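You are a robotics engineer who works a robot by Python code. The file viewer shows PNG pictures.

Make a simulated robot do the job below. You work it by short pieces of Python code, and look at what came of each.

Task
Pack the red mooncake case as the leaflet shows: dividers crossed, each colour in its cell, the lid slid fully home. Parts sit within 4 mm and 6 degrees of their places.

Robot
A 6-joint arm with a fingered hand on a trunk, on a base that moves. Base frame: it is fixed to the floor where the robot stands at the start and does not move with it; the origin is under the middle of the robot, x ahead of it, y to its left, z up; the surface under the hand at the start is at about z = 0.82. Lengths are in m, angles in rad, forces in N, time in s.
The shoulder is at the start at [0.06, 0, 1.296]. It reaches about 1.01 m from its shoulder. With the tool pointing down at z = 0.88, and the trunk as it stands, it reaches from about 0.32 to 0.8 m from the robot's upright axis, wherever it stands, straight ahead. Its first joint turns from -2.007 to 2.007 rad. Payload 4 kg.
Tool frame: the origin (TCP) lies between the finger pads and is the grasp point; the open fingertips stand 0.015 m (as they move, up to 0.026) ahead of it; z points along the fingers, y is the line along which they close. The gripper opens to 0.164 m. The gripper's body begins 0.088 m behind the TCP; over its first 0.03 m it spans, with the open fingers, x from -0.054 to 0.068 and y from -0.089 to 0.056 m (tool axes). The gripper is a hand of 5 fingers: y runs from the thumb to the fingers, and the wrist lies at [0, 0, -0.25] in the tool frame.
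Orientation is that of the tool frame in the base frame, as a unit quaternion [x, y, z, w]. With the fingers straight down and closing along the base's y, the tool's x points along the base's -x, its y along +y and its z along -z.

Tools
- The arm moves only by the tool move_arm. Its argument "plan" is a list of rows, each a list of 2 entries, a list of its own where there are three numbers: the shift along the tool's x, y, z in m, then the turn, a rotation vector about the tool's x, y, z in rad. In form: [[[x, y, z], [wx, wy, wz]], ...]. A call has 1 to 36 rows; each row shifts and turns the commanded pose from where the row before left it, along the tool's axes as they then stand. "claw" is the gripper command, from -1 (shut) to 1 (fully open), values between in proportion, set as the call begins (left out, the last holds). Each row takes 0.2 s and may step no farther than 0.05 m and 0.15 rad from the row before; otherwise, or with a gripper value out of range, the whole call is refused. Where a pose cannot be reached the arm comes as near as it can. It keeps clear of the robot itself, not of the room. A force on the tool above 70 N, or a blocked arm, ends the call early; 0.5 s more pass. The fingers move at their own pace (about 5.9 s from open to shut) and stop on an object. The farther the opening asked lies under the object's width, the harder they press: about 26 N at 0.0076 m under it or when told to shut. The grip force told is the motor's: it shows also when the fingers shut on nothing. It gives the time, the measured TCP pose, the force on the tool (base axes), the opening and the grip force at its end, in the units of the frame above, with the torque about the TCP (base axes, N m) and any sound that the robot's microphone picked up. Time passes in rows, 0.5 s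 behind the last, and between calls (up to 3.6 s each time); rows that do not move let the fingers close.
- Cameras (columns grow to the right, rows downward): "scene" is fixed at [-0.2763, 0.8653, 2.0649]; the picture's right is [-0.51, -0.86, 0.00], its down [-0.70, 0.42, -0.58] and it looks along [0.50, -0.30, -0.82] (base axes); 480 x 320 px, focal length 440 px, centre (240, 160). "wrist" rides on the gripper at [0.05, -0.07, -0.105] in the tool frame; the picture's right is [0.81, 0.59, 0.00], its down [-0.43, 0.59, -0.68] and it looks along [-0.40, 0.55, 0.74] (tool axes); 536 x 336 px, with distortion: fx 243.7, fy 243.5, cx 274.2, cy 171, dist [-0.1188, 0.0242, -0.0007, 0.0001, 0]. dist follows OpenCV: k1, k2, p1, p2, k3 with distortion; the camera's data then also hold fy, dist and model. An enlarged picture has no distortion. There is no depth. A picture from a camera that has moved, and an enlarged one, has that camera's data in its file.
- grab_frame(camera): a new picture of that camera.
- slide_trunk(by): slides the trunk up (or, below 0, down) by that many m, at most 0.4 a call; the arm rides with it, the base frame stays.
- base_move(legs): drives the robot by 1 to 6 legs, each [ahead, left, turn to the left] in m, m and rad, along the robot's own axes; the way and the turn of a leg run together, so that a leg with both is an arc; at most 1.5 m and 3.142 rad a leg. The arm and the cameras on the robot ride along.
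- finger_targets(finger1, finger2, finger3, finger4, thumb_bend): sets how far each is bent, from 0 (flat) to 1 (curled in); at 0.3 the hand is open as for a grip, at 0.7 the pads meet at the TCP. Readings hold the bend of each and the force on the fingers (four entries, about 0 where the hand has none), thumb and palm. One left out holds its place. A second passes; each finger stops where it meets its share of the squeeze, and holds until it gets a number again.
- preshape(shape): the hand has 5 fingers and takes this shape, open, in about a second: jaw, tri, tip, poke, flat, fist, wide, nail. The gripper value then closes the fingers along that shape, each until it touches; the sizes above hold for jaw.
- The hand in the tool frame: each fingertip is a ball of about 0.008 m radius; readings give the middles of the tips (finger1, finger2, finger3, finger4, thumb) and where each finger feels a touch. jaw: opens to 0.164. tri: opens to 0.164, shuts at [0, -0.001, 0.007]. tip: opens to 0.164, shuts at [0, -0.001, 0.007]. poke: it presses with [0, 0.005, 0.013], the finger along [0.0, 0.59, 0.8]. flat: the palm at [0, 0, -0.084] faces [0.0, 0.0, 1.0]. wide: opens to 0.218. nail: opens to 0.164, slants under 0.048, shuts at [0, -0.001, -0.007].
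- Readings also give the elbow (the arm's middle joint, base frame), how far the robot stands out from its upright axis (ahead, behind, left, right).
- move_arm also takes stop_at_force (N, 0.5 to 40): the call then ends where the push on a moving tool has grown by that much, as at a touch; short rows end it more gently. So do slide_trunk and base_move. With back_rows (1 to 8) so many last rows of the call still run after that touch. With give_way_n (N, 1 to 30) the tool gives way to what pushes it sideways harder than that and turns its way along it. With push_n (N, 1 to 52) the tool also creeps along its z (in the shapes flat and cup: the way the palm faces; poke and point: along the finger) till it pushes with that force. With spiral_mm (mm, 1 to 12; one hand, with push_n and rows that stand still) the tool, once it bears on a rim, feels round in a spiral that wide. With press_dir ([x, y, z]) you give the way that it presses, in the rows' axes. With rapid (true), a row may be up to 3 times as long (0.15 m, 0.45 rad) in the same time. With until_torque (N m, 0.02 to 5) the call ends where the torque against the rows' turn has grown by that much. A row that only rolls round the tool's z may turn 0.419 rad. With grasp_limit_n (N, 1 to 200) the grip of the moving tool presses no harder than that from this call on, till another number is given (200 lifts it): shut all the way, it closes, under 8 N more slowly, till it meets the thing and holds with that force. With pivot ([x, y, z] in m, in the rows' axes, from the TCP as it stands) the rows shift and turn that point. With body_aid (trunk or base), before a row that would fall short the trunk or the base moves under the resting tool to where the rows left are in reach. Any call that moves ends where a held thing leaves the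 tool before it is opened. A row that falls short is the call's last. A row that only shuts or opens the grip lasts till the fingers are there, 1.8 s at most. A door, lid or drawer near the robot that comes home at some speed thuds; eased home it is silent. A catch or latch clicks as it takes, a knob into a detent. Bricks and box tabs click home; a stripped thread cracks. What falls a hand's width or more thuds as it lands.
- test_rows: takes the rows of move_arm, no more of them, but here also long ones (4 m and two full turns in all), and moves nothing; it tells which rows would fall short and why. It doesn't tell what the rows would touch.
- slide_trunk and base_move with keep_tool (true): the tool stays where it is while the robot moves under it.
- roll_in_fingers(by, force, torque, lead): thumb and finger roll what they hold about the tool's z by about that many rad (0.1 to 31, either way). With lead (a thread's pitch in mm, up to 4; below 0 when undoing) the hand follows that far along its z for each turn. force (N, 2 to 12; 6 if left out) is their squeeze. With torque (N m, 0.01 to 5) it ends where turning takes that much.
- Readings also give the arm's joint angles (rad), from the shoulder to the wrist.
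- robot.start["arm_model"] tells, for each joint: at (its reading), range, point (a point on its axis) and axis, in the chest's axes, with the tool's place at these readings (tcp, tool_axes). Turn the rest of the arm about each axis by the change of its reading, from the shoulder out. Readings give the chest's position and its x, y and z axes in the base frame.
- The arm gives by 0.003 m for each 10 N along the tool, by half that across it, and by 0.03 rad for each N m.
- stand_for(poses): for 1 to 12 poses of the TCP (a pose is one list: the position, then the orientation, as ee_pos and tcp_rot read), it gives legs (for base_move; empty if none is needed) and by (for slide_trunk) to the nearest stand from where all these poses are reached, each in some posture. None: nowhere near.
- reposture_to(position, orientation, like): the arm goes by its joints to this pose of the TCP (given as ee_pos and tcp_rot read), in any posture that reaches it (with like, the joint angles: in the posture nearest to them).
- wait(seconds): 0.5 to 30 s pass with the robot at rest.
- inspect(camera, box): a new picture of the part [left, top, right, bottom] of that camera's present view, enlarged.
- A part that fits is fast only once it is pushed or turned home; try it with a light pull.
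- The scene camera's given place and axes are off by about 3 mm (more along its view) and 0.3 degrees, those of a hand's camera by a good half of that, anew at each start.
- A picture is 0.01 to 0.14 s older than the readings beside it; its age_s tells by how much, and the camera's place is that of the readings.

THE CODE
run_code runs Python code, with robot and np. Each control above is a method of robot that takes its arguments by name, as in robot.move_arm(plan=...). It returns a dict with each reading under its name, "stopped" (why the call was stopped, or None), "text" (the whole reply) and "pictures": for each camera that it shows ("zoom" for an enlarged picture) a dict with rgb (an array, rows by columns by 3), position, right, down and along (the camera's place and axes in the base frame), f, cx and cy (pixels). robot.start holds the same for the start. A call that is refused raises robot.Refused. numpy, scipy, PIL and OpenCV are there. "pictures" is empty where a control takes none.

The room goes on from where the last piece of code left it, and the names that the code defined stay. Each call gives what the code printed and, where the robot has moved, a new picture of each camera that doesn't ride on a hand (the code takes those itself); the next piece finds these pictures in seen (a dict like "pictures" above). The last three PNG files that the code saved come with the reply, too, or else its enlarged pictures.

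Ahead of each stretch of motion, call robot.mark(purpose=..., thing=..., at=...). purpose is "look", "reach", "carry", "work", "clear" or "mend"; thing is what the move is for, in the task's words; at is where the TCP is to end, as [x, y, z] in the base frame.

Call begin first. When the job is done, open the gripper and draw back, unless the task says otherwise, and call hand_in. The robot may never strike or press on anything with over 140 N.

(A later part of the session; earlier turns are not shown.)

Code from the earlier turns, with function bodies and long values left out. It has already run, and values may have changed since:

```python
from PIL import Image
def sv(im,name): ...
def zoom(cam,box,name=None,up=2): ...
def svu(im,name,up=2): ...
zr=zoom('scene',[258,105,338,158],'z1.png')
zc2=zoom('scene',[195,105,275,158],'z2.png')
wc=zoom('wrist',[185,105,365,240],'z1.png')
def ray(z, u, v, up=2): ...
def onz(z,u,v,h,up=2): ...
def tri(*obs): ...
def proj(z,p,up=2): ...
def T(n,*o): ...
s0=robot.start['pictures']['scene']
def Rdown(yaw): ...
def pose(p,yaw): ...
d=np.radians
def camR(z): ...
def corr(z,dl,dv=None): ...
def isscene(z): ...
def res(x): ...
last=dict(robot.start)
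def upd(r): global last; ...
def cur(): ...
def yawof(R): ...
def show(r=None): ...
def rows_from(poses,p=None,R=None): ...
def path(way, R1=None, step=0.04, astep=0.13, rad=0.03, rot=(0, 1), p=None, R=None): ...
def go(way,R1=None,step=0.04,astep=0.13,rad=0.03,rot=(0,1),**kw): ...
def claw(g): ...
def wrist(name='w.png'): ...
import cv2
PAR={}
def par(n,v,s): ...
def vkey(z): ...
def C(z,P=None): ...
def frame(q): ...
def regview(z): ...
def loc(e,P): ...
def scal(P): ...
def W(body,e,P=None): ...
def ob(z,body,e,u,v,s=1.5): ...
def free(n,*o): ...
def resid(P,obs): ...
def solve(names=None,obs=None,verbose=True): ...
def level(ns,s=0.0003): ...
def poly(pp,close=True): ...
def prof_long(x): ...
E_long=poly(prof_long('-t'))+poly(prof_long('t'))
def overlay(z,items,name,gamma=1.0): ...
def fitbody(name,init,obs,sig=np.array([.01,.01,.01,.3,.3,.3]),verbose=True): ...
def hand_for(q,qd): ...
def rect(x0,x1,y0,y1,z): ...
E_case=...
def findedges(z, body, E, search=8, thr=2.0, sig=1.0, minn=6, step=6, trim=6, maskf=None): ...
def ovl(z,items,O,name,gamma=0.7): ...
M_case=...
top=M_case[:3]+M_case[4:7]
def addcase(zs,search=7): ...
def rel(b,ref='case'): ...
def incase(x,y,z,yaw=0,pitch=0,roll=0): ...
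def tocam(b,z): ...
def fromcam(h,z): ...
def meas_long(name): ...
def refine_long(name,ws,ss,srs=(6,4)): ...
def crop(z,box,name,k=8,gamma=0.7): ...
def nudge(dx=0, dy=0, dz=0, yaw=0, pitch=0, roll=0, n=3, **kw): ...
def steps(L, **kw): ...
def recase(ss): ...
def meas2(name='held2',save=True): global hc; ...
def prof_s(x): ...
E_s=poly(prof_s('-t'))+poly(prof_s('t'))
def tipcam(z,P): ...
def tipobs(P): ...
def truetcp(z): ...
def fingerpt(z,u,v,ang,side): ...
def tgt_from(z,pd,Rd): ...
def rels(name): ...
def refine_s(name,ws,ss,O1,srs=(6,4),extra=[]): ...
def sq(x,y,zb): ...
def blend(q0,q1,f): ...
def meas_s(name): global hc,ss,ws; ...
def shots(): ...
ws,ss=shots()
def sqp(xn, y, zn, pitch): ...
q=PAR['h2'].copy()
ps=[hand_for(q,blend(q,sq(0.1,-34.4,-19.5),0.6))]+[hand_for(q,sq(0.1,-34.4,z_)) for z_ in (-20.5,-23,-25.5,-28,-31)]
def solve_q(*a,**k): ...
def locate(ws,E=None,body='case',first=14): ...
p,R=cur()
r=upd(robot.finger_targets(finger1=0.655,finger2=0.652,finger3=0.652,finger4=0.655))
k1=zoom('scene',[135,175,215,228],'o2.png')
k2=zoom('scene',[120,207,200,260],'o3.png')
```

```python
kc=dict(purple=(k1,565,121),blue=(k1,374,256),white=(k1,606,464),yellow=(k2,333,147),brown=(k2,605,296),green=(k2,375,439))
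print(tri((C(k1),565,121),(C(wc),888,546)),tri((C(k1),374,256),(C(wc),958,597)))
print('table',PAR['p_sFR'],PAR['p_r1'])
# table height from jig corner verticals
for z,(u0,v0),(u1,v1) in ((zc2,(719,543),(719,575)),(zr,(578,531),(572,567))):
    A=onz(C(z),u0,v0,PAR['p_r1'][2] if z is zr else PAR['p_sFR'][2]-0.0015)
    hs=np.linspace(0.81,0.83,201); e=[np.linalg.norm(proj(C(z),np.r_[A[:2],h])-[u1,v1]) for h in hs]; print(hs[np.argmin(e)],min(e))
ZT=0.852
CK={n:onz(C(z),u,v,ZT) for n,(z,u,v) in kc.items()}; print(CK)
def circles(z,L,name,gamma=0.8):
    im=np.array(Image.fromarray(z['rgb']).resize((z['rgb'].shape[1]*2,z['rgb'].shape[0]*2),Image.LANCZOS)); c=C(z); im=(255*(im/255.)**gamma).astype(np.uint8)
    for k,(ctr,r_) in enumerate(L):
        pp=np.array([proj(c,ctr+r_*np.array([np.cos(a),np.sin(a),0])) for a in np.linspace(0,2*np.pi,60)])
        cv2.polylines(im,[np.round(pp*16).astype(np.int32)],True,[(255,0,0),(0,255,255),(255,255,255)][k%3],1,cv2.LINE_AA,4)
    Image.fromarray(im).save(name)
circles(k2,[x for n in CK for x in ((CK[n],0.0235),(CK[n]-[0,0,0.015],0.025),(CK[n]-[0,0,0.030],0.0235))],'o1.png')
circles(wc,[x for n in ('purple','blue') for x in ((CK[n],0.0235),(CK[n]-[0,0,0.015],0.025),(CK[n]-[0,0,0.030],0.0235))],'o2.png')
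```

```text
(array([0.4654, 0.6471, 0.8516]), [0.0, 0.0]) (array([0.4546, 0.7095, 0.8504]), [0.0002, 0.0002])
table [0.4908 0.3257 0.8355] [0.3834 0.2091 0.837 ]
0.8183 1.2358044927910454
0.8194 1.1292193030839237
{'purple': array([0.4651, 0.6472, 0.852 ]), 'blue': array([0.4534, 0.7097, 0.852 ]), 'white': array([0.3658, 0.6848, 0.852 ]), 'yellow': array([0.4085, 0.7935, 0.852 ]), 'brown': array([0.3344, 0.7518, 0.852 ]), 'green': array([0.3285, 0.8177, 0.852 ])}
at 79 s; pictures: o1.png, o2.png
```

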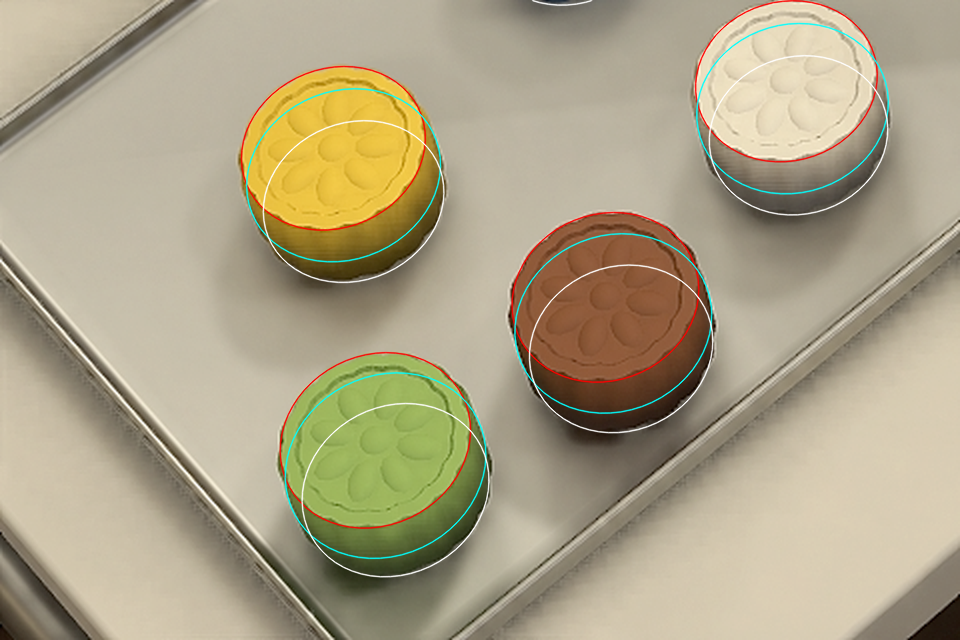

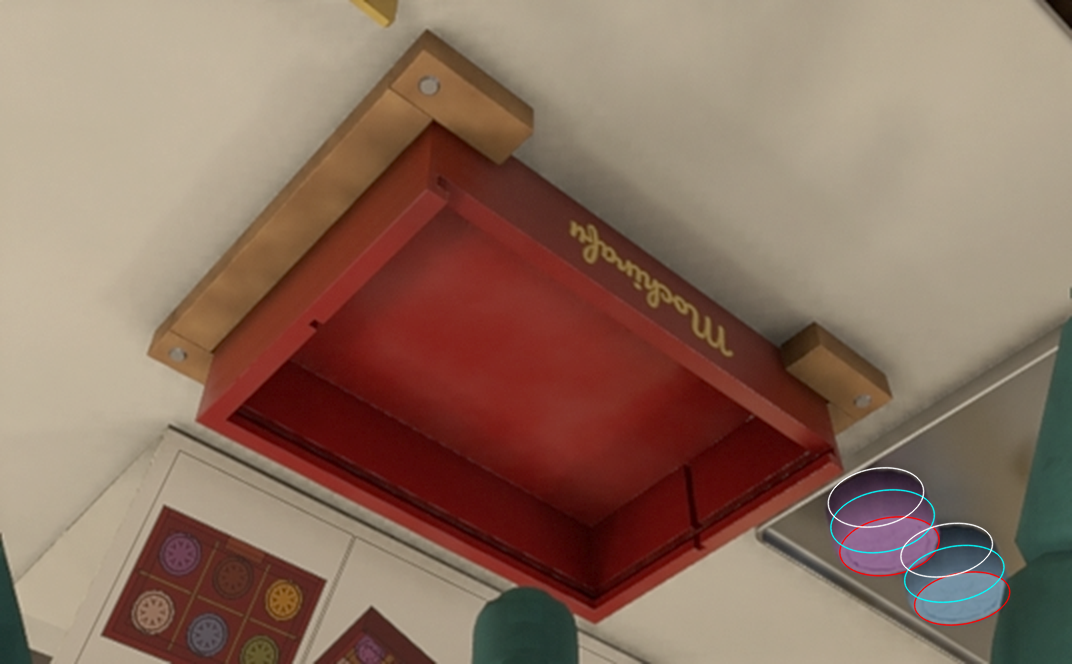

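```python
zl2=zoom('scene',[243,60,323,113],'o1.png')
crop(zl2,[520,120,720,280],'o2.png',10,0.9)
c_=C(zl2)
for n,(u,v) in dict(a=(385,40),b=(93,253)).items(): print(onz(c_,u,v,0.837))
for u,v in ((121,177),(213,115)): print('leaflet foot',onz(C(s0),u,v,0.819,1))
print(PAR['p_w1'],PAR['p_w2'],PAR['p_w3'])
```

```text
[0.7997 0.0635 0.837 ]
[0.7651 0.2002 0.837 ]
leaflet foot [0.6176 0.8035 0.819 ]
leaflet foot [0.6987 0.4043 0.819 ]
[0.6024 0.0344 0.8377] [0.7517 0.1894 0.8379] [0.7795 0.081  0.8378]
at 79 s; pictures: o1.png, o2.png
```

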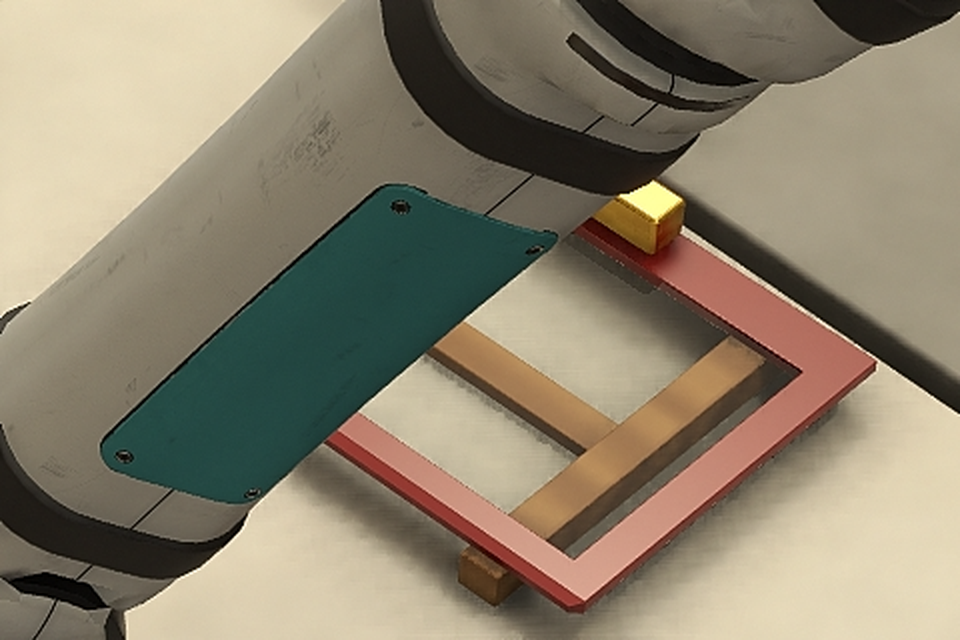

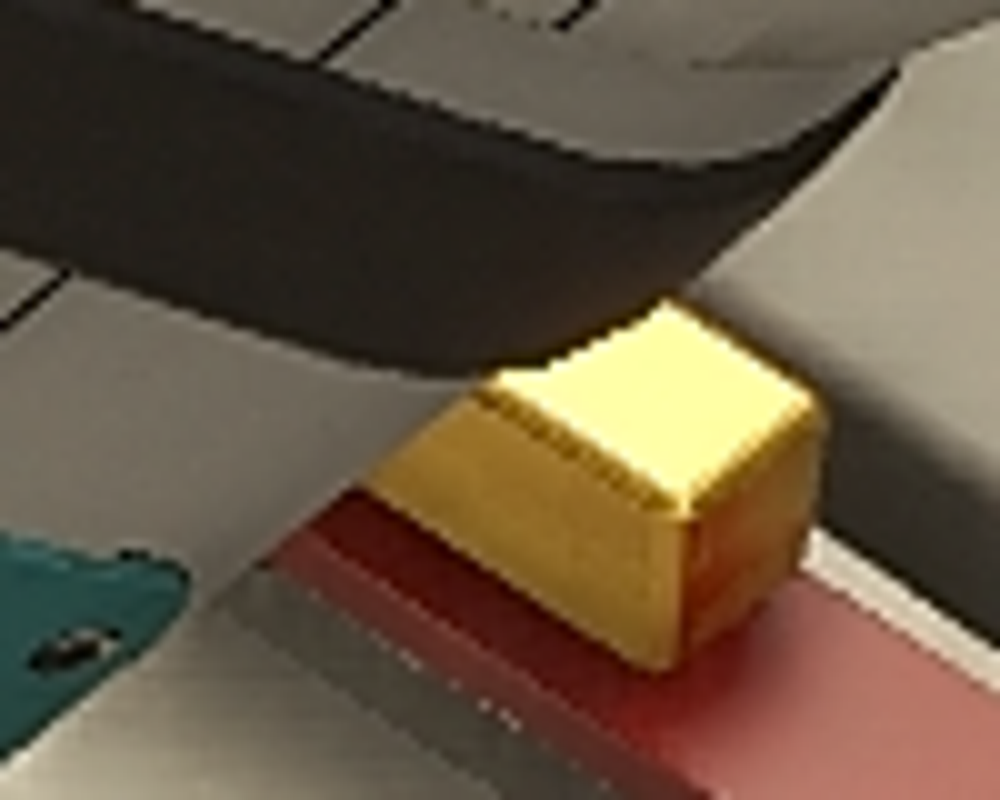

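```python
from scipy.optimize import fsolve
def fchain(r,z=0.007):
    def pts_(x):
        a=[x[0],x[0]+x[1],x[0]+1.6*x[1]]; P=[np.array([0.045,-0.084])]
        for l,an in zip((0.046,0.0337,0.022),a): P.append(P[-1]+l*np.array([-np.sin(an),np.cos(an)]))
        return np.array(P)
    return pts_(fsolve(lambda x:pts_(x)[-1]-[r,z],[-0.3,0.6]))
for r_ in (0.0097,0.021,0.033,0.06,0.09): print(fchain(r_).ravel())
ANG=[-18,54,126,198,-90]
def handpts(rs):
    out=[]
    for k,(a,r_) in enumerate(zip(ANG,rs)):
        P=fchain(r_); e=np.array([np.cos(d(a)),np.sin(d(a))])
        for i,(ra,rb) in enumerate(((0.011,0.0105),(0.0105,0.009),(0.009,0.008))):
            for f in np.linspace(0,1,12):
                q=P[i]*(1-f)+P[i+1]*f; out.append([*(q[0]*e),q[1],ra*(1-f)+rb*f,k])
    return np.array(out)
def dbox(P,lo,hi):
    q=np.maximum(np.array(lo)-P,P-np.array(hi)); return np.linalg.norm(np.maximum(q,0),axis=1)+np.minimum(q.max(1),0)
def dcyl(P,c,r_=0.025):
    q=np.c_[np.linalg.norm(P[:,:2]-c[:2],axis=1)-r_,P[:,2]-c[2]]; return np.linalg.norm(np.maximum(q,0),axis=1)+np.minimum(q.max(1),0)
BOX=[((.0676,-.111,-.06),(.0764,.111,0)),((-.0764,-.111,-.06),(-.0676,.111,-.012)),((-.0764,.102,-.06),(.0764,.111,0)),((-.0764,-.111,-.06),(.0764,-.102,0)),
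((-.0016,-.105,-.06),(.0016,.105,-.022)),((-.067,.0329,-.06),(.067,.0361,-.022)),((-.067,-.0361,-.06),(.067,-.0329,-.022))]
CELL=dict(white=(.0346,-.069),blue=(.0346,0),green=(.0346,.069),purple=(-.0346,-.069),brown=(-.0346,0),yellow=(-.0346,.069))
def clear_case(H,n,az,off,ztip,bias=0):
    R=Rdown(d(az-90)); p=np.r_[CELL[n],ztip+0.007]-R[:,1]*(off+bias); P=p+H[:,:3]@R.T
    D=np.min([dbox(P,*b) for b in BOX]+[dcyl(P,np.r_[CELL[m],-0.0197]) for m in list(CELL)[:list(CELL).index(n)]],axis=0)-H[:,3]
    return np.array([D[H[:,4]==k].min() for k in range(5)])
for off in (0,-0.003,-0.006,-0.0104):
    rr=fsolve(lambda r_:np.hypot(r_*.951,-r_*.309-off)-0.0325,0.03)[0]
    for n,azs in (('white',[-45]),('blue',[0,20,35,45]),('purple',[-135,-145,-155,-165])):
        for az in azs:
            H=handpts([rr+0.002,0.066,0.066,rr+0.002,0.043])
            zs=[z_ for z_ in np.arange(-0.025,0.01,0.0005) if clear_case(H,n,az,off,z_).min()>0.0007]
            print(off,round(rr,4),n,az,round(zs[0]*1000,1),(clear_case(H,n,az,off,zs[0])*1000).round(1))
```

```text
[ 0.045  -0.084   0.0416 -0.0381  0.0251 -0.0087  0.0097  0.007 ]
[ 0.045  -0.084   0.0517 -0.0385  0.0369 -0.0082  0.021   0.007 ]
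[ 0.045  -0.084   0.0599 -0.0405  0.0482 -0.0089  0.033   0.007 ]
[ 0.045  -0.084   0.0715 -0.0464  0.0697 -0.0128  0.06    0.007 ]
[ 0.045  -0.084   0.0679 -0.0441  0.0819 -0.0135  0.09    0.007 ]
0 0.0325 white -45 -13.5 [ 0.8 15.4 15.2  0.8  0.9]
0 0.0325 blue 0 -13.0 [1.  3.6 3.6 1.  3.3]
0 0.0325 blue 20 9.0 [23.5  1.  15.4 22.2 23.3]
0 0.0325 blue 35 -13.0 [ 2.5  1.2 16.2  1.   1. ]
0 0.0325 blue 45 -13.5 [ 0.8 13.1 15.4  0.8  0.9]
0 0.0325 purple -135 -13.5 [ 0.8 15.2 15.4  0.8  0.9]
0 0.0325 purple -145 -3.0 [ 0.7 12.4 17.8 11.  11. ]
0 0.0325 purple -155 4.5 [ 0.9  8.4 20.3 18.5 18.3]
0 0.0325 purple -165 8.0 [ 1.   4.3 20.2 22.  20.1]
-0.003 0.0333 white -45 -10.5 [ 0.7 17.5 17.3  0.7  4.4]
-0.003 0.0333 blue 0 -13.0 [1.  6.6 6.6 1.  1.8]
-0.003 0.0333 blue 20 9.0 [23.3  1.  18.1 22.3 23. ]
-0.003 0.0333 blue 35 -1.5 [13.7  0.7 18.6 10.7 12.5]
-0.003 0.0333 blue 45 -10.5 [ 4.1 11.3 17.5  0.7  4.4]
-0.003 0.0333 purple -135 -10.5 [ 0.7 17.3 17.6  4.   4.4]
-0.003 0.0333 purple -145 0.5 [ 0.7 14.1 21.4 14.5 14.5]
-0.003 0.0333 purple -155 6.5 [ 0.8 10.2 23.7 20.5 20.5]
-0.003 0.0333 purple -165 8.5 [ 0.9  5.4 22.6 22.5 21.1]
-0.006 0.0339 white -45 -5.5 [ 0.8 19.6 19.4  0.8  9.8]
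-0.006 0.0339 blue 0 -13.0 [1.  9.6 9.6 1.  1. ]
-0.006 0.0339 blue 20 9.0 [23.1  1.  20.7 19.6 23. ]
-0.006 0.0339 blue 35 6.0 [21.1  0.9 21.7 10.6 20.1]
-0.006 0.0339 blue 45 -5.5 [ 9.3  9.7 19.6  0.8  9.8]
-0.006 0.0339 purple -135 -5.5 [ 0.8 19.4 20.4  6.1  9.8]
-0.006 0.0339 purple -145 4.0 [ 0.9 16.2 25.2 15.8 18.1]
-0.006 0.0339 purple -155 8.0 [ 1.1 11.9 26.8 22.  22. ]
-0.006 0.0339 purple -165 9.0 [ 1.1  7.1 25.1 23.  22.3]
-0.0104 0.0342 white -45 1.0 [ 0.7 22.8 22.6  0.7 17. ]
-0.0104 0.0342 blue 0 -13.0 [ 1. 14. 14.  1.  1.]
-0.0104 0.0342 blue 20 7.5 [21.5  0.9 24.3 15.2 21.6]
-0.0104 0.0342 blue 35 8.5 [22.9  1.  25.8  8.3 23.1]
-0.0104 0.0342 blue 45 1.0 [16.4  7.4 22.8  0.7 17. ]
-0.0104 0.0342 purple -135 1.0 [ 0.7 22.6 25.4  7.9 17. ]
-0.0104 0.0342 purple -145 7.0 [ 0.8 19.3 29.8 15.5 21.7]
-0.0104 0.0342 purple -155 8.5 [ 0.8 13.8 30.4 20.1 22.7]
-0.0104 0.0342 purple -165 9.0 [ 1.   9.9 28.5 23.  23. ]
at 79 s; pictures: none, as the robot has not moved
```

```python
ZT=0.851
CK={n:onz(C(z),u,v,ZT) for n,(z,u,v) in kc.items()}
Ho=handpts([0.039,0.058,0.058,0.039,0.043])
order=list(CELL)
def clear_tray(n,yaw,H=Ho):
    R=Rdown(d(yaw)); P=CK[n]+[0,0,0.001]+H[:,:3]@R.T
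    oth=order[order.index(n)+1:]
    return min([ (dcyl(P,CK[m])-H[:,3]).min() for m in oth]+[0.05])
for n in order:
    print(n,CK[n],'az',np.degrees(np.arctan2(CK[n][1]-0.216,CK[n][0]-0.06)).round())
    print('  ',' '.join('%d:%d'%(y,round(clear_tray(n,y)*1000)) for y in range(-220,131,10)))
```

```text
white [0.3664 0.6847 0.851 ] az 57.0
   -220:-4 -210:-1 -200:5 -190:8 -180:2 -170:-4 -160:-7 -150:-7 -140:-4 -130:2 -120:-2 -110:-4 -100:-1 -90:-4 -80:-5 -70:-3 -60:2 -50:-1 -40:-4 -30:-7 -20:-14 -10:-14 0:-13 10:-6 20:5 30:5 40:-5 50:-13 60:-14 70:-14 80:-8 90:3 100:6 110:3 120:-2 130:-5
blue [0.454  0.7095 0.851 ] az 51.0
   -220:-14 -210:-14 -200:-14 -190:-14 -180:-6 -170:4 -160:-5 -150:-14 -140:-14 -130:-14 -120:-14 -110:-8 -100:2 -90:-1 -80:-7 -70:-10 -60:-11 -50:-10 -40:-6 -30:1 -20:0 -10:-8 0:-11 10:-13 20:-12 30:-8 40:-1 50:2 60:-5 70:-10 80:-11 90:-10 100:-8 110:-2 120:4 130:-7
green [0.329  0.8177 0.851 ] az 66.0
   -220:-14 -210:-14 -200:-14 -190:-9 -180:1 -170:1 -160:-9 -150:-14 -140:-14 -130:-14 -120:-11 -110:-1 -100:4 -90:-3 -80:-8 -70:-10 -60:-9 -50:-6 -40:-1 -30:5 -20:-3 -10:-9 0:-11 10:-11 20:-9 30:-3 40:5 50:0 60:-6 70:-9 80:-10 90:-8 100:-3 110:4 120:-1 130:-11
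purple [0.4658 0.647  0.851 ] az 47.0
   -220:50 -210:50 -200:50 -190:50 -180:50 -170:50 -160:50 -150:50 -140:50 -130:50 -120:50 -110:50 -100:50 -90:50 -80:50 -70:50 -60:50 -50:50 -40:50 -30:50 -20:50 -10:50 0:50 10:50 20:50 30:50 40:50 50:50 60:50 70:50 80:50 90:50 100:50 110:50 120:50 130:50
brown [0.3349 0.7517 0.851 ] az 63.0
   -220:8 -210:15 -200:17 -190:10 -180:5 -170:3 -160:4 -150:8 -140:14 -130:14 -120:4 -110:-4 -100:-9 -90:-8 -80:-2 -70:7 -60:16 -50:6 -40:-3 -30:-8 -20:-8 -10:-3 0:5 10:16 20:14 30:7 40:4 50:3 60:5 70:10 80:18 90:14 100:7 110:2 120:1 130:3
yellow [0.4091 0.7935 0.851 ] az 59.0
   -220:50 -210:50 -200:50 -190:50 -180:50 -170:50 -160:50 -150:50 -140:50 -130:50 -120:50 -110:50 -100:50 -90:50 -80:50 -70:50 -60:50 -50:50 -40:50 -30:50 -20:50 -10:50 0:50 10:50 20:50 30:50 40:50 50:50 60:50 70:50 80:50 90:50 100:50 110:50 120:50 130:50
at 79 s; pictures: none, as the robot has not moved
```

```python
for th in (0.039,0.06):
    H=handpts([0.038]*4+[th]); print('thumb',th)
    for n in ('white','blue','green','brown'):
        cl=[(y,clear_tray(n,y,H)*1000) for y in range(-220,131,2)]
        print(' ',n,[(cl[i][0],round(cl[i][1],1)) for i in range(1,len(cl)-1) if cl[i][1]>=cl[i-1][1] and cl[i][1]>cl[i+1][1] and cl[i][1]>1])
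for th in (0.05,0.055,0.06,0.065):
    H=handpts([0.035]*4+[th])
    print(th,(clear_case(H,'blue',180,0,-0.0125)*1000).round(1),(clear_case(H,'brown',0,0,-0.0125)*1000).round(1))
H=handpts([0.035,0.058,0.058,0.035,0.039])
for n,az in (('white',-45),('green',45),('purple',-135),('yellow',135),('blue',-45),('brown',-135)): print(n,(clear_case(H,n,az,0,-0.0125,0.0015)*1000).round(1))
for y in (-190,-170,-120,-50,20,60): print(y,robot.stand_for(poses=[pose([0.366,0.685-0.22,0.85],d(y)),pose([0.409,0.7935-0.22,0.85],d(y)),pose([0.409,0.7935-0.22,0.93],d(y))])['text'])
```

```text
thumb 0.039
  white [(-194, np.float64(9.6)), (-120, np.float64(9.5)), (-50, np.float64(9.6)), (22, np.float64(9.6)), (94, np.float64(9.6))]
  blue [(-170, np.float64(4.1)), (-98, np.float64(4.1)), (-26, np.float64(4.1)), (46, np.float64(4.0)), (118, np.float64(4.1))]
  green [(-174, np.float64(5.7)), (-102, np.float64(5.7)), (-32, np.float64(5.6)), (42, np.float64(5.7)), (114, np.float64(5.7))]
  brown [(-204, np.float64(20.0)), (-132, np.float64(20.0)), (-60, np.float64(20.0)), (12, np.float64(20.0)), (84, np.float64(19.8))]
thumb 0.06
  white [(-194, np.float64(9.6)), (-120, np.float64(9.0)), (-50, np.float64(9.6)), (22, np.float64(9.6)), (86, np.float64(4.0))]
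  blue [(-170, np.float64(4.1)), (-98, np.float64(4.1)), (-26, np.float64(4.1)), (46, np.float64(4.7)), (118, np.float64(4.1))]
  green [(-174, np.float64(5.7)), (-102, np.float64(5.7)), (-32, np.float64(5.6)), (42, np.float64(5.7)), (114, np.float64(5.7))]
  brown [(-202, np.float64(18.4)), (-132, np.float64(20.0)), (-60, np.float64(20.0)), (12, np.float64(20.0)), (82, np.float64(18.5))]
0.05 [1.5 2.6 2.6 1.5 0.2] [1.5 2.6 2.6 1.5 0.2]
0.055 [1.5 2.6 2.6 1.5 5.2] [1.5 2.6 2.6 1.5 5.2]
0.06 [ 1.5  2.6  2.6  1.5 10.2] [ 1.5  2.6  2.6  1.5 10.2]
0.065 [ 1.5  2.6  2.6  1.5 15.2] [ 1.5  2.6  2.6  1.5 15.2]
white [1.5 6.4 6.2 1.5 2.4]
green [1.5 6.2 6.4 1.5 2.4]
purple [1.5 6.2 6.4 1.5 2.4]
yellow [1.5 6.4 6.2 1.5 2.4]
blue [ 1.5  6.4 -0.8  1.5  2.4]
brown [ 1.5 -0.8  6.4  1.5  2.4]
-190 legs: [[0.075, 0.075, 0.0]]
by: 0.0
-170 legs: [[0.075, 0.075, 0.0]]
by: 0.0
-120 legs: [[0.075, 0.075, 0.0]]
by: 0.0
-50 legs: [[0.075, 0.075, 0.0]]
by: 0.0
20 legs: [[0.075, 0.075, 0.0]]
by: 0.0
60 legs: [[0.075, 0.075, 0.0]]
by: 0.0
at 79 s; pictures: scene
```

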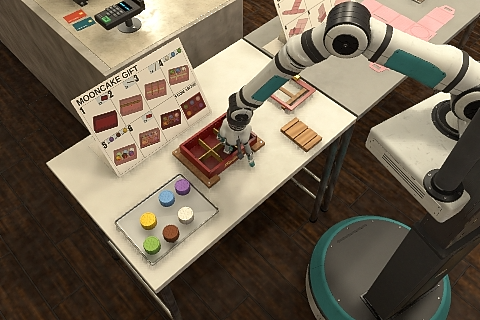

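```python
p,R=cur()
def tr(pts_,yaw,dy,dx=0):
    ps=[(p+[0,0,0.08],R)]+[(np.array(q)-[dx,dy,0],Rdown(d(yaw))) for q in pts_]
    return robot.test_rows(plan=rows_from(ps))['text'].split('fingertips')[0].strip()
for dy in (0.22,0.27):
    print(dy,'yellow',tr([[0.409,0.7935,0.93],[0.409,0.7935,0.85]],30,dy))
    print(dy,'lid',tr([[0.693,0.046,0.93],[0.693,0.046,0.85]],15,dy))
    print(dy,'slide',tr([[0.33,0.414,0.93],[0.33,0.414,0.87]],-77,dy))
    print(dy,'purple',tr([incase(-.0346,-.069,0.05)[:3],incase(-.0346,-.069,0)[:3]],-212,dy))
    print(dy,'yel place',tr([incase(-.0346,.069,0.05)[:3],incase(-.0346,.069,0)[:3]],58,dy))
```

```text
0.22 yellow every row is in reach
0.22 lid every row is in reach
0.22 slide every row is in reach
0.22 purple every row is in reach
0.22 yel place every row is in reach
0.27 yellow every row is in reach
0.27 lid every row is in reach
0.27 slide every row is in reach
0.27 purple every row is in reach
0.27 yel place every row is in reach
at 79 s; pictures: scene
```

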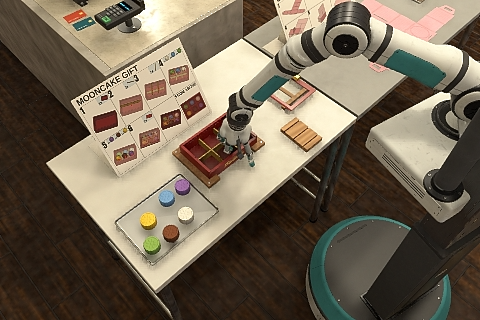

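```python
def bend(r): return float(0.7-(r-0.008)/0.205)
def tbend(r): return float(0.61-(r-0.0245)/0.234)
r=steps([(-1,0,4),(-2,0,14),(-2,0,30),(-3,0,50),(-8,0,68),(-15,0,78)])
robot.mark(purpose='reach',thing='white mooncake',at=list(map(float,CK['white'])))
r=upd(robot.finger_targets(finger1=bend(0.038),finger2=bend(0.038),finger3=bend(0.038),finger4=bend(0.038),thumb_bend=tbend(0.039)))
r=go([[CK['white'][0],CK['white'][1]-0.23,0.915]],Rdown(d(-120)),step=0.025,astep=0.11); print(r['fingertips'])
sc_=zoom('scene',[175,108,265,180],'o3.png'); w=wrist()
```

```text
t 80.4 stop None p [0.5073 0.4183 0.9318] yaw -76.44 z [ 0.2114  0.0077 -0.9774] F [0.3, -0.3, -0.6] T [0.0, 0.0, 0.0] gap 0.0777 ff 0.2 [0.0, 0.0, 0.1, 0.0, 0.0, 0.0]
10 rows t 84.2 stop None p [0.3673 0.4552 0.9145] yaw -120.16 z [ 0.0099 -0.0012 -1.    ] F [-0.5, -0.7, -0.6] T [0.02, -0.01, -0.02] gap 0.0318 ff 0.1 [0.0, 0.0, 0.0, 0.0, 0.1, 0.0]
[[0.0359, -0.0126, 0.0063], [0.0225, 0.0315, 0.0072], [-0.0233, 0.0311, 0.0078], [-0.0359, -0.0112, 0.0067], [-0.0006, -0.0415, 0.0061]]
at 84 s; pictures: scene, o3.png, w.png
```

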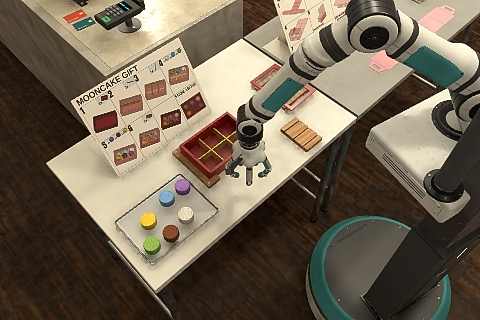

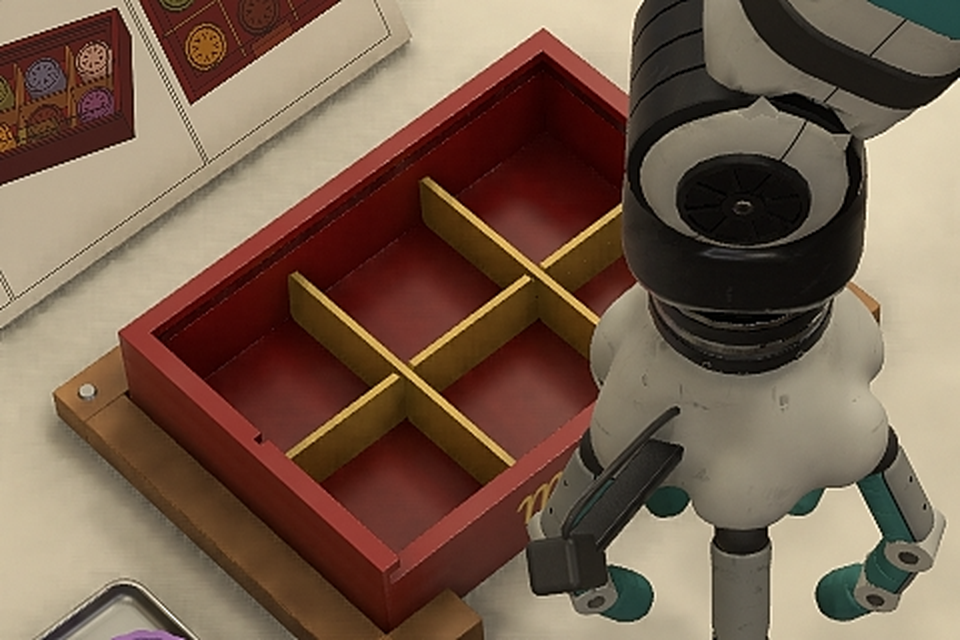

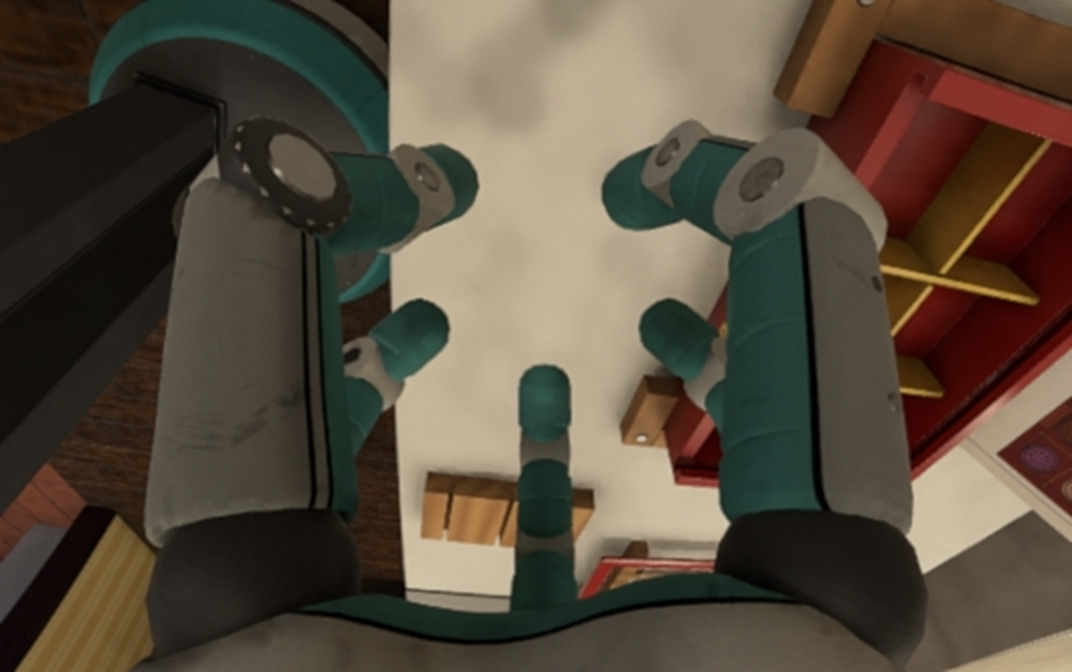

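```python
r=upd(robot.base_move(legs=[[0,0.23,0]])); show(); print(r['robot x, y, heading'])
wk=zoom('wrist',[160,0,400,200]); regview(wk)
circles(wk,[x for n in CK for x in ((CK[n],0.023),(CK[n]-[0,0,0.015],0.025),(CK[n]-[0,0,0.0295],0.023))],'o1.png')
svu(wk['rgb'],'o2.png')
ss=[zoom('scene',[168,135,248,188]),zoom('scene',[195,105,275,158])]; recase(ss)
for n,y in (('d1',34.9),('d2',-34.1)): par(n,sq(0,y,-49.7),np.array([1e-4,.002,.003,.05,.01,1e-4]))
par('long2',incase(0,0.0004,-0.0221),1)
ovl(ss[1],[('d1',E_s),('d2',E_s),('long2',E_long)],[],'o3.png')
```

```text
t 86.2 stop None p [0.3723 0.6758 0.9163] yaw -120.67 z [ 0.0079  0.0022 -1.    ] F [0.4, -0.5, 0.3] T [0.05, 0.01, 0.02] gap 0.0318 ff 0.1 [0.0, 0.0, 0.0, 0.0, 0.0, 0.0]
[-0.003, 0.2256, -0.01]
chi2 4.921746364419949 497
chi2 4.770494091471061 495
case in case0 mm [-0.54 -0.42  0.  ] deg [ 0.05  0.   -0.  ]
at 86 s; pictures: scene, o1.png, o2.png, o3.png
```

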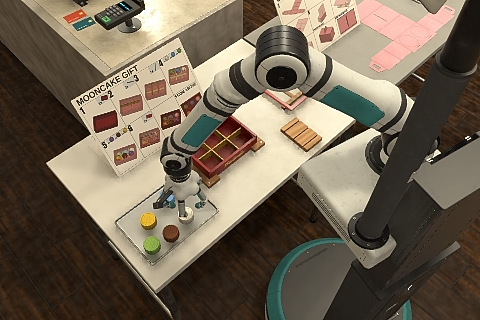

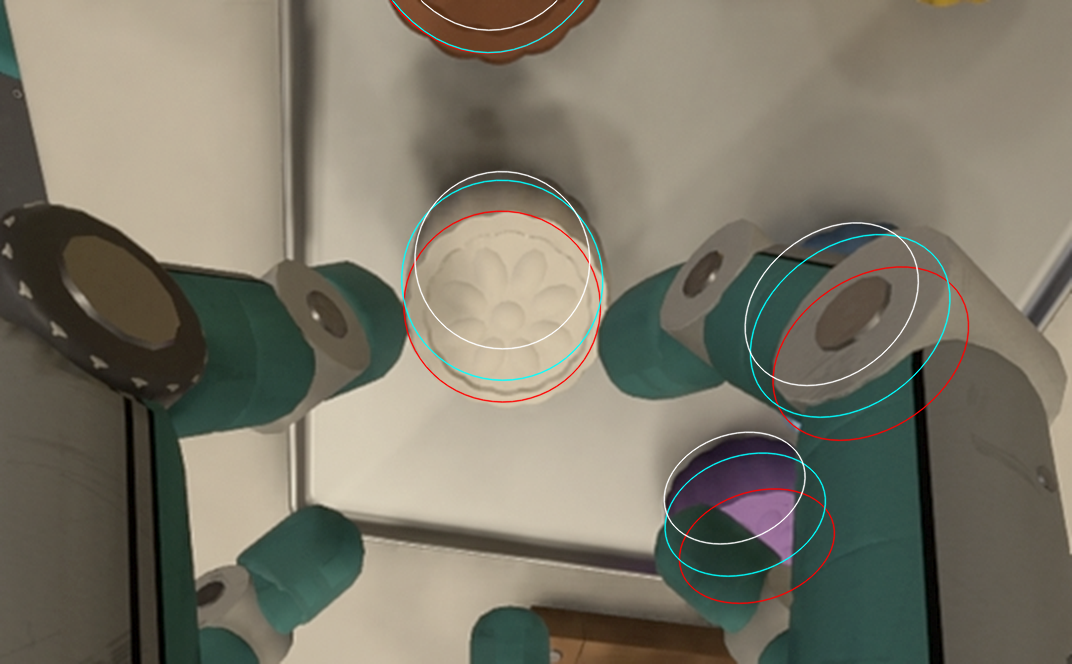

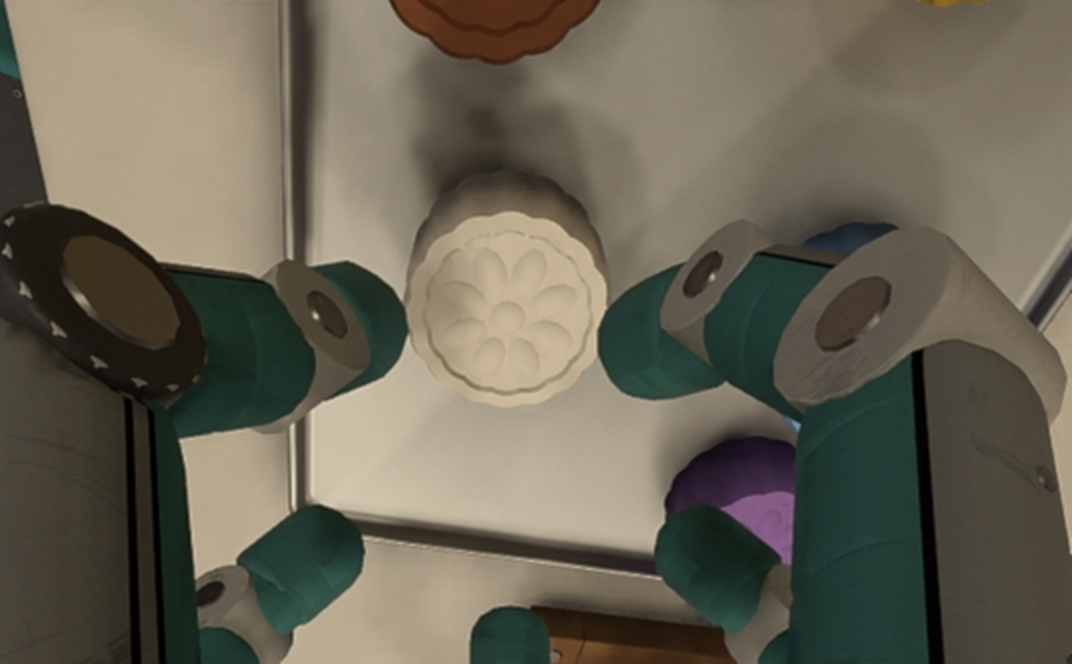

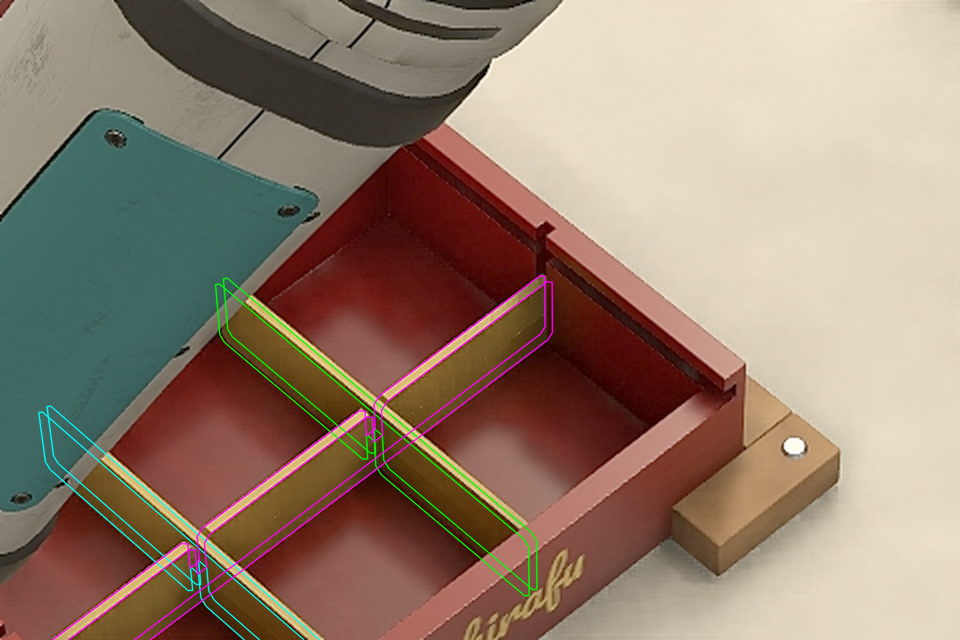

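```python
print(tri((C(k1),606,464),(C(wk),508,314)), onz(C(wk),508,314,ZT), truetcp(wk)[0],cur()[0])
g=onz(C(wk),508,314,ZT)+[0,0,0.0008]
pd,Rd=tgt_from(wk,g,Rdown(d(-120)))
r=go([pd+[0,0,0.03],pd],Rd,step=0.018)
wk=zoom('wrist',[180,60,370,220]); regview(wk)
circles(wk,[x for n in ['white'] for x in ((CK[n],0.023),(CK[n]-[0,0,0.015],0.025),(CK[n]-[0,0,0.0295],0.023))],'o1.png')
svu(wk['rgb'],'o2.png')
```

```text
(array([0.3682, 0.6841, 0.8477]), [0.0001, 0.0001]) [0.3676 0.6854 0.851 ] [0.3719 0.6753 0.9156] [0.3723 0.6758 0.9163]
7 rows t 88.0 stop None p [0.3692 0.6858 0.8518] yaw -120.00 z [ 0.  0. -1.] F [0.1, 0.8, -0.3] T [-0.02, 0.05, -0.01] gap 0.0318 ff 0.0 [0.0, 0.0, 0.0, 0.0, 0.0, 0.0]
at 88 s; pictures: scene, o1.png, o2.png
```

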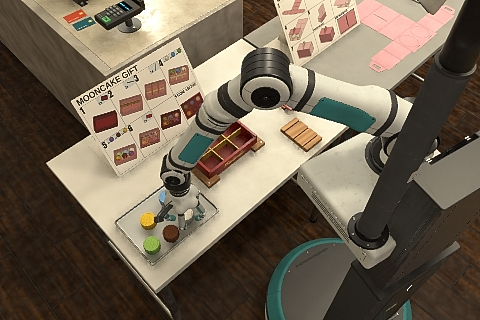

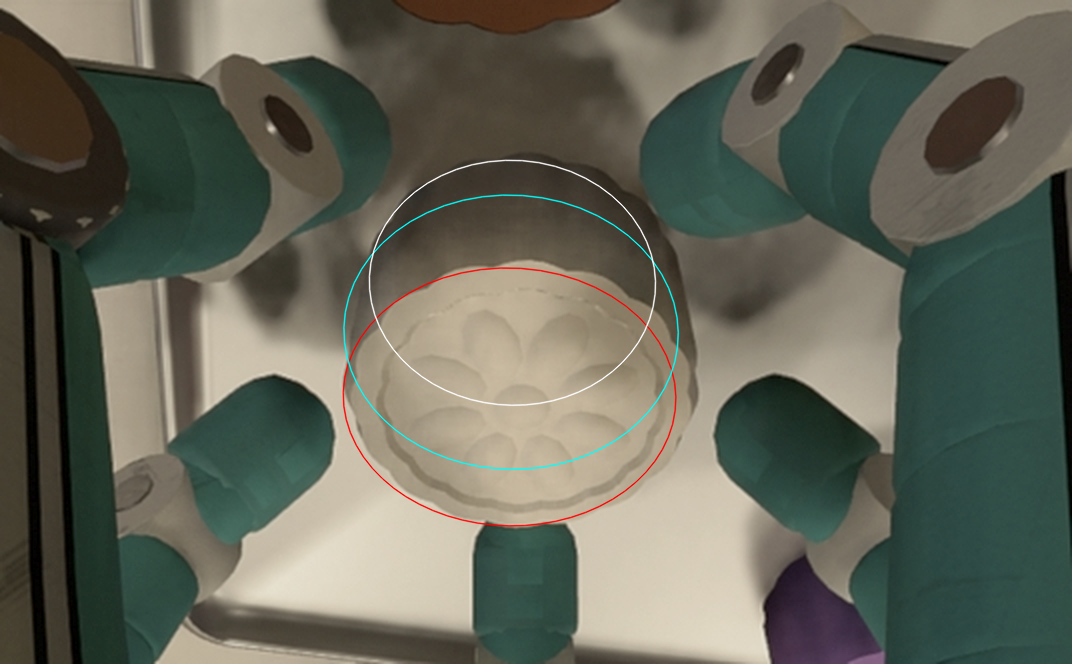

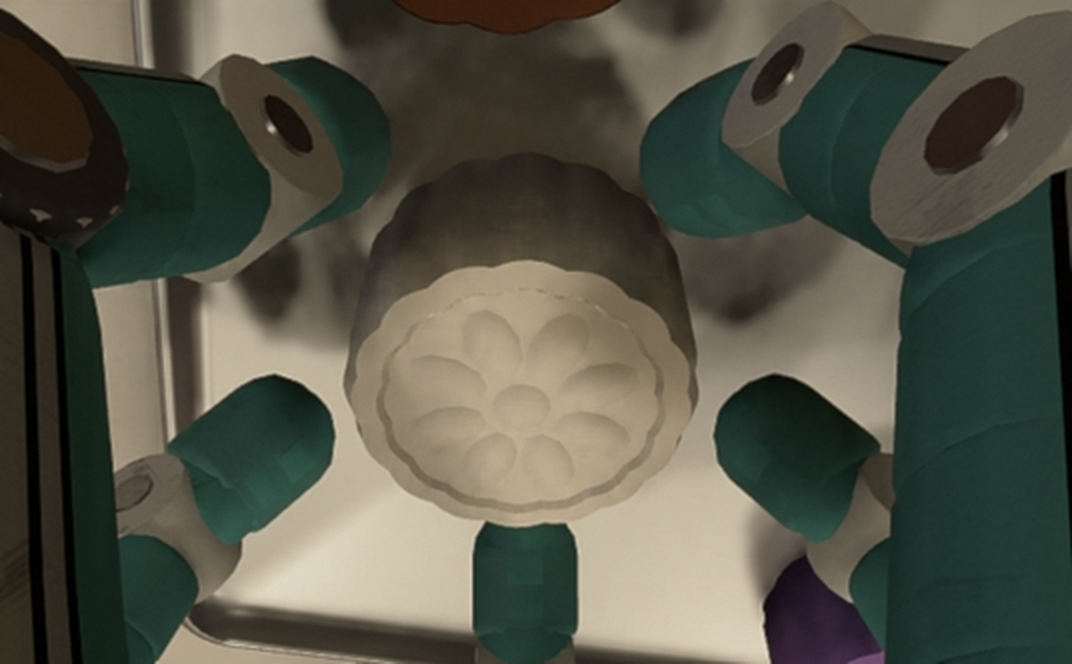

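```python
def intool(z,u,v,zt):
    o,dr=ray(tipcam(z,PAR),u,v); return o+dr*(zt-o[2])/dr[2]
print(intool(wk,521,407,0.001))
b_=bend(0.029)
r=upd(robot.finger_targets(finger1=b_,finger2=b_,finger3=b_,finger4=b_)); show(); print(r['bend'],r['fingertips'])
wk=zoom('wrist',[180,60,370,220],'o2.png')
```

```text
[-0.0015  0.0011  0.001 ]
t 89.3 stop None p [0.3692 0.6858 0.852 ] yaw -120.00 z [ 0.  0. -1.] F [0.2, 0.3, 0.2] T [0.05, -0.01, 0.04] gap 0.028 ff 3.1 [2.1, 0.5, 1.6, 1.9, 0.1, 0.0]
    touch: [[0.0247, -0.0078, 0.0066], [0.0141, 0.0198, 0.0067], [-0.0147, 0.0188, 0.0073], [-0.0234, -0.0072, 0.0067], -]
[0.58, 0.58, 0.59, 0.59, 0.54] [[0.0297, -0.01, 0.0068], [0.019, 0.0269, 0.0072], [-0.0177, 0.0253, 0.007], [-0.0285, -0.0099, 0.0068], [-0.0006, -0.0415, 0.0061]]
at 89 s; pictures: scene, o2.png
```

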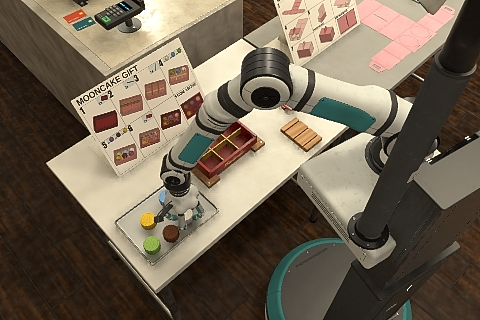

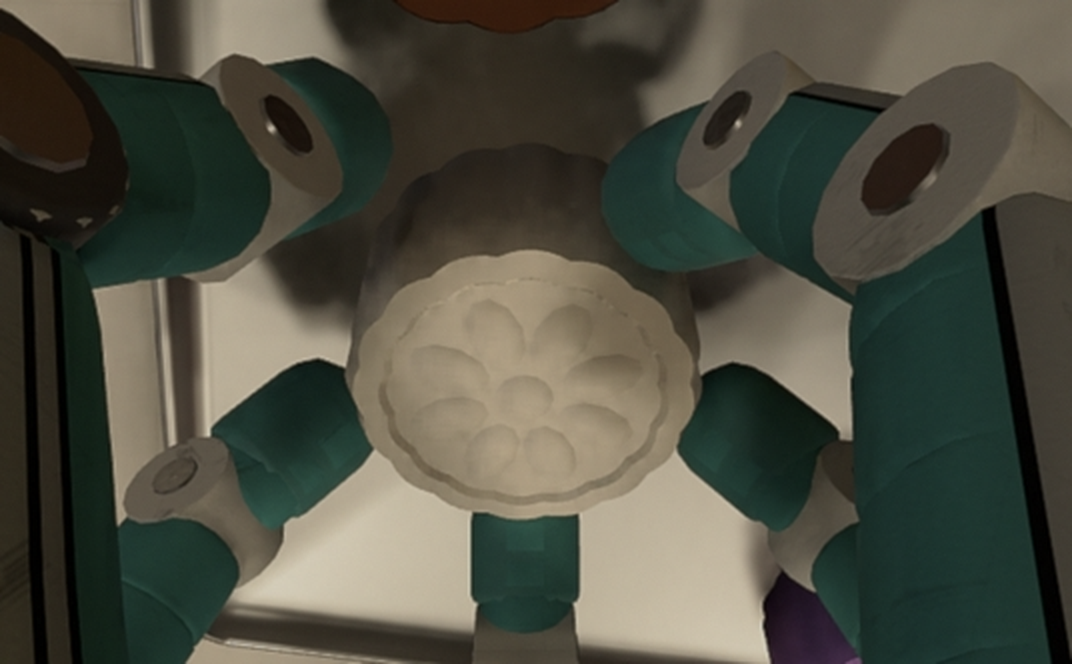

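```python
AZ=dict(white=-45,blue=-45,green=45,purple=-135,brown=0,yellow=135)
def cellpose(n,ztcp,bias=0.0012):
    Rd=Rdown(PAR['case'][3]+d(AZ[n]-90)); return incase(CELL[n][0],CELL[n][1],ztcp)[:3]-Rd[:,1]*bias,Rd
pd,Rd=cellpose('white',-0.0055)
robot.mark(purpose='carry',thing='white mooncake',at=list(map(float,pd)))
r=steps([(0,0,1),(0,0,4),(0,0,10),(0,0,18)]); print(r['fingertips'])
wk=zoom('wrist',[180,60,370,220],'o2.png')
```

```text
t 90.5 stop None p [0.3678 0.6876 0.8691] yaw -120.00 z [ 0.  0. -1.] F [-0.3, 0.8, -0.9] T [0.0, 0.01, -0.01] gap 0.0281 ff 4.6 [1.8, 2.5, 1.9, 2.4, 0.1, 0.0]
    touch: [[0.0225, -0.0077, 0.0072], [0.0136, 0.0202, 0.0068], [-0.0146, 0.0184, 0.0067], [-0.0231, -0.007, 0.0073], -]
[[0.0285, -0.0095, 0.0064], [0.0178, 0.0246, 0.0074], [-0.0177, 0.0253, 0.007], [-0.0287, -0.0095, 0.007], [-0.0006, -0.0415, 0.0061]]
at 91 s; pictures: scene, o2.png
```

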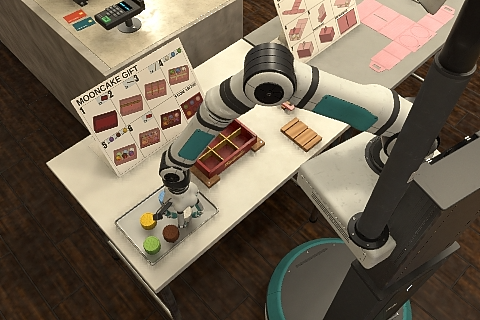

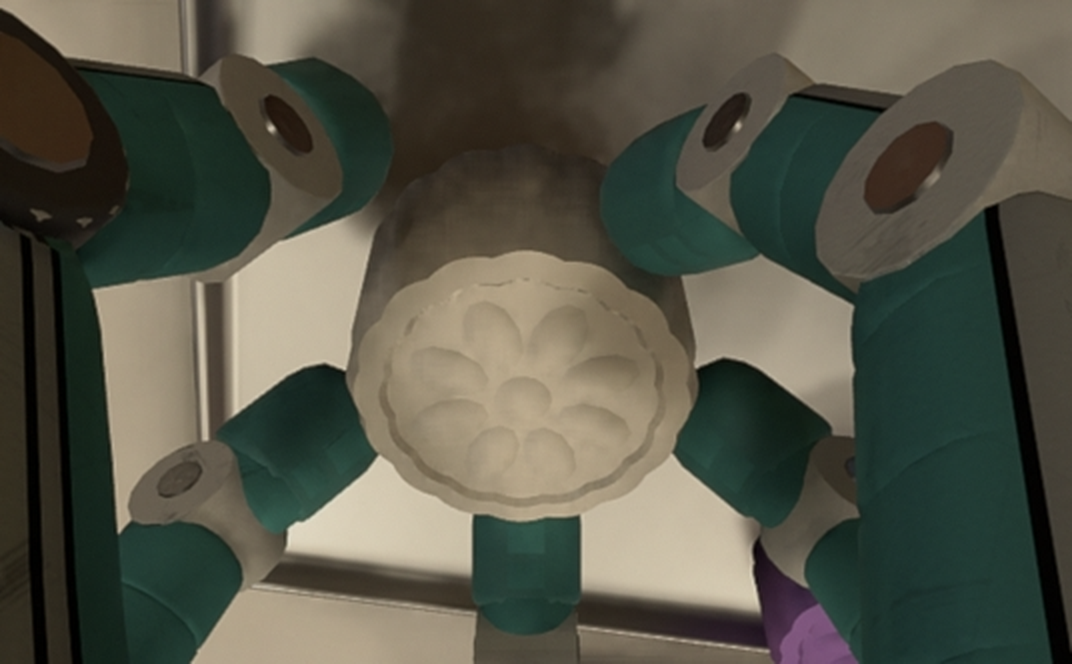

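```python
p,R=cur(); pd,Rd=cellpose('white',0.022)
r=go([np.r_[p[:2],0.935],np.r_[pd[:2],0.935],pd],Rd,step=0.03,rad=0.025)
M_div=[('(t,L,0)','(t,-L,0)'),('(-t,L,0)','(-t,-L,0)')]
def cshots():
    ws=[zoom('wrist',b) for b in ([180,60,370,220],[0,0,300,190],[240,0,536,190],[150,130,400,300],[0,120,180,336],[400,120,536,336])]
    ss=[zoom('scene',[168,135,248,188]),zoom('scene',[195,105,275,158])]
    return ws,ss
def tocase(p): o,R=frame(PAR['case']); return (R.T@(p-o)*1000).round(1)
def cmeas(n):
    global ws,ss
    ws,ss=cshots(); recase(ss); O=locate(ws,first=12)
    pt,Rt=truetcp(ws[0]); print('tcp in case',tocase(pt),'read',tocase(cur()[0]),'cell',CELL[n],'yaw',yawof(Rt)-np.degrees(PAR['case'][3])+90,Rt[:,2])
    wf=zoom('wrist',[60,0,480,300]); overlay(wf,[('case',E_case[:16]+E_case[20:])],'o1.png',0.8); svu(ws[0]['rgb'],'o2.png'); zoom('scene',[175,108,265,180],'o3.png')
cmeas('white')
```

```text
18 rows t 94.5 stop None p [0.5968 0.4063 0.8961] yaw -122.00 z [-0.001   0.0017 -1.    ] F [-0.3, 0.7, -0.7] T [-0.07, 0.02, 0.0] gap 0.028 ff 3.9 [1.8, 2.5, 1.8, 2.3, 0.1, 0.0]
    touch: [[0.0223, -0.0085, 0.0064], [0.014, 0.0198, 0.0063], [-0.0152, 0.0183, 0.0071], [-0.024, -0.0073, 0.0069], -]
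chi2 5.130914088149318 676
chi2 4.943561479961716 683
case in case0 mm [-0.55 -0.47  0.  ] deg [ 0.04  0.   -0.  ]
chi2 60.80636559057154 607
view [-0.0001 -0.0001 -0.0011  0.0005  0.0016  0.0008] 21
tcp in case [ 33.4 -67.6  19.5] read [ 34.2 -66.9  21.3] cell (0.0346, -0.069) yaw -44.90626856025614 [-0.0024  0.001  -1.    ]
at 95 s; pictures: scene, o1.png, o2.png, o3.png
```

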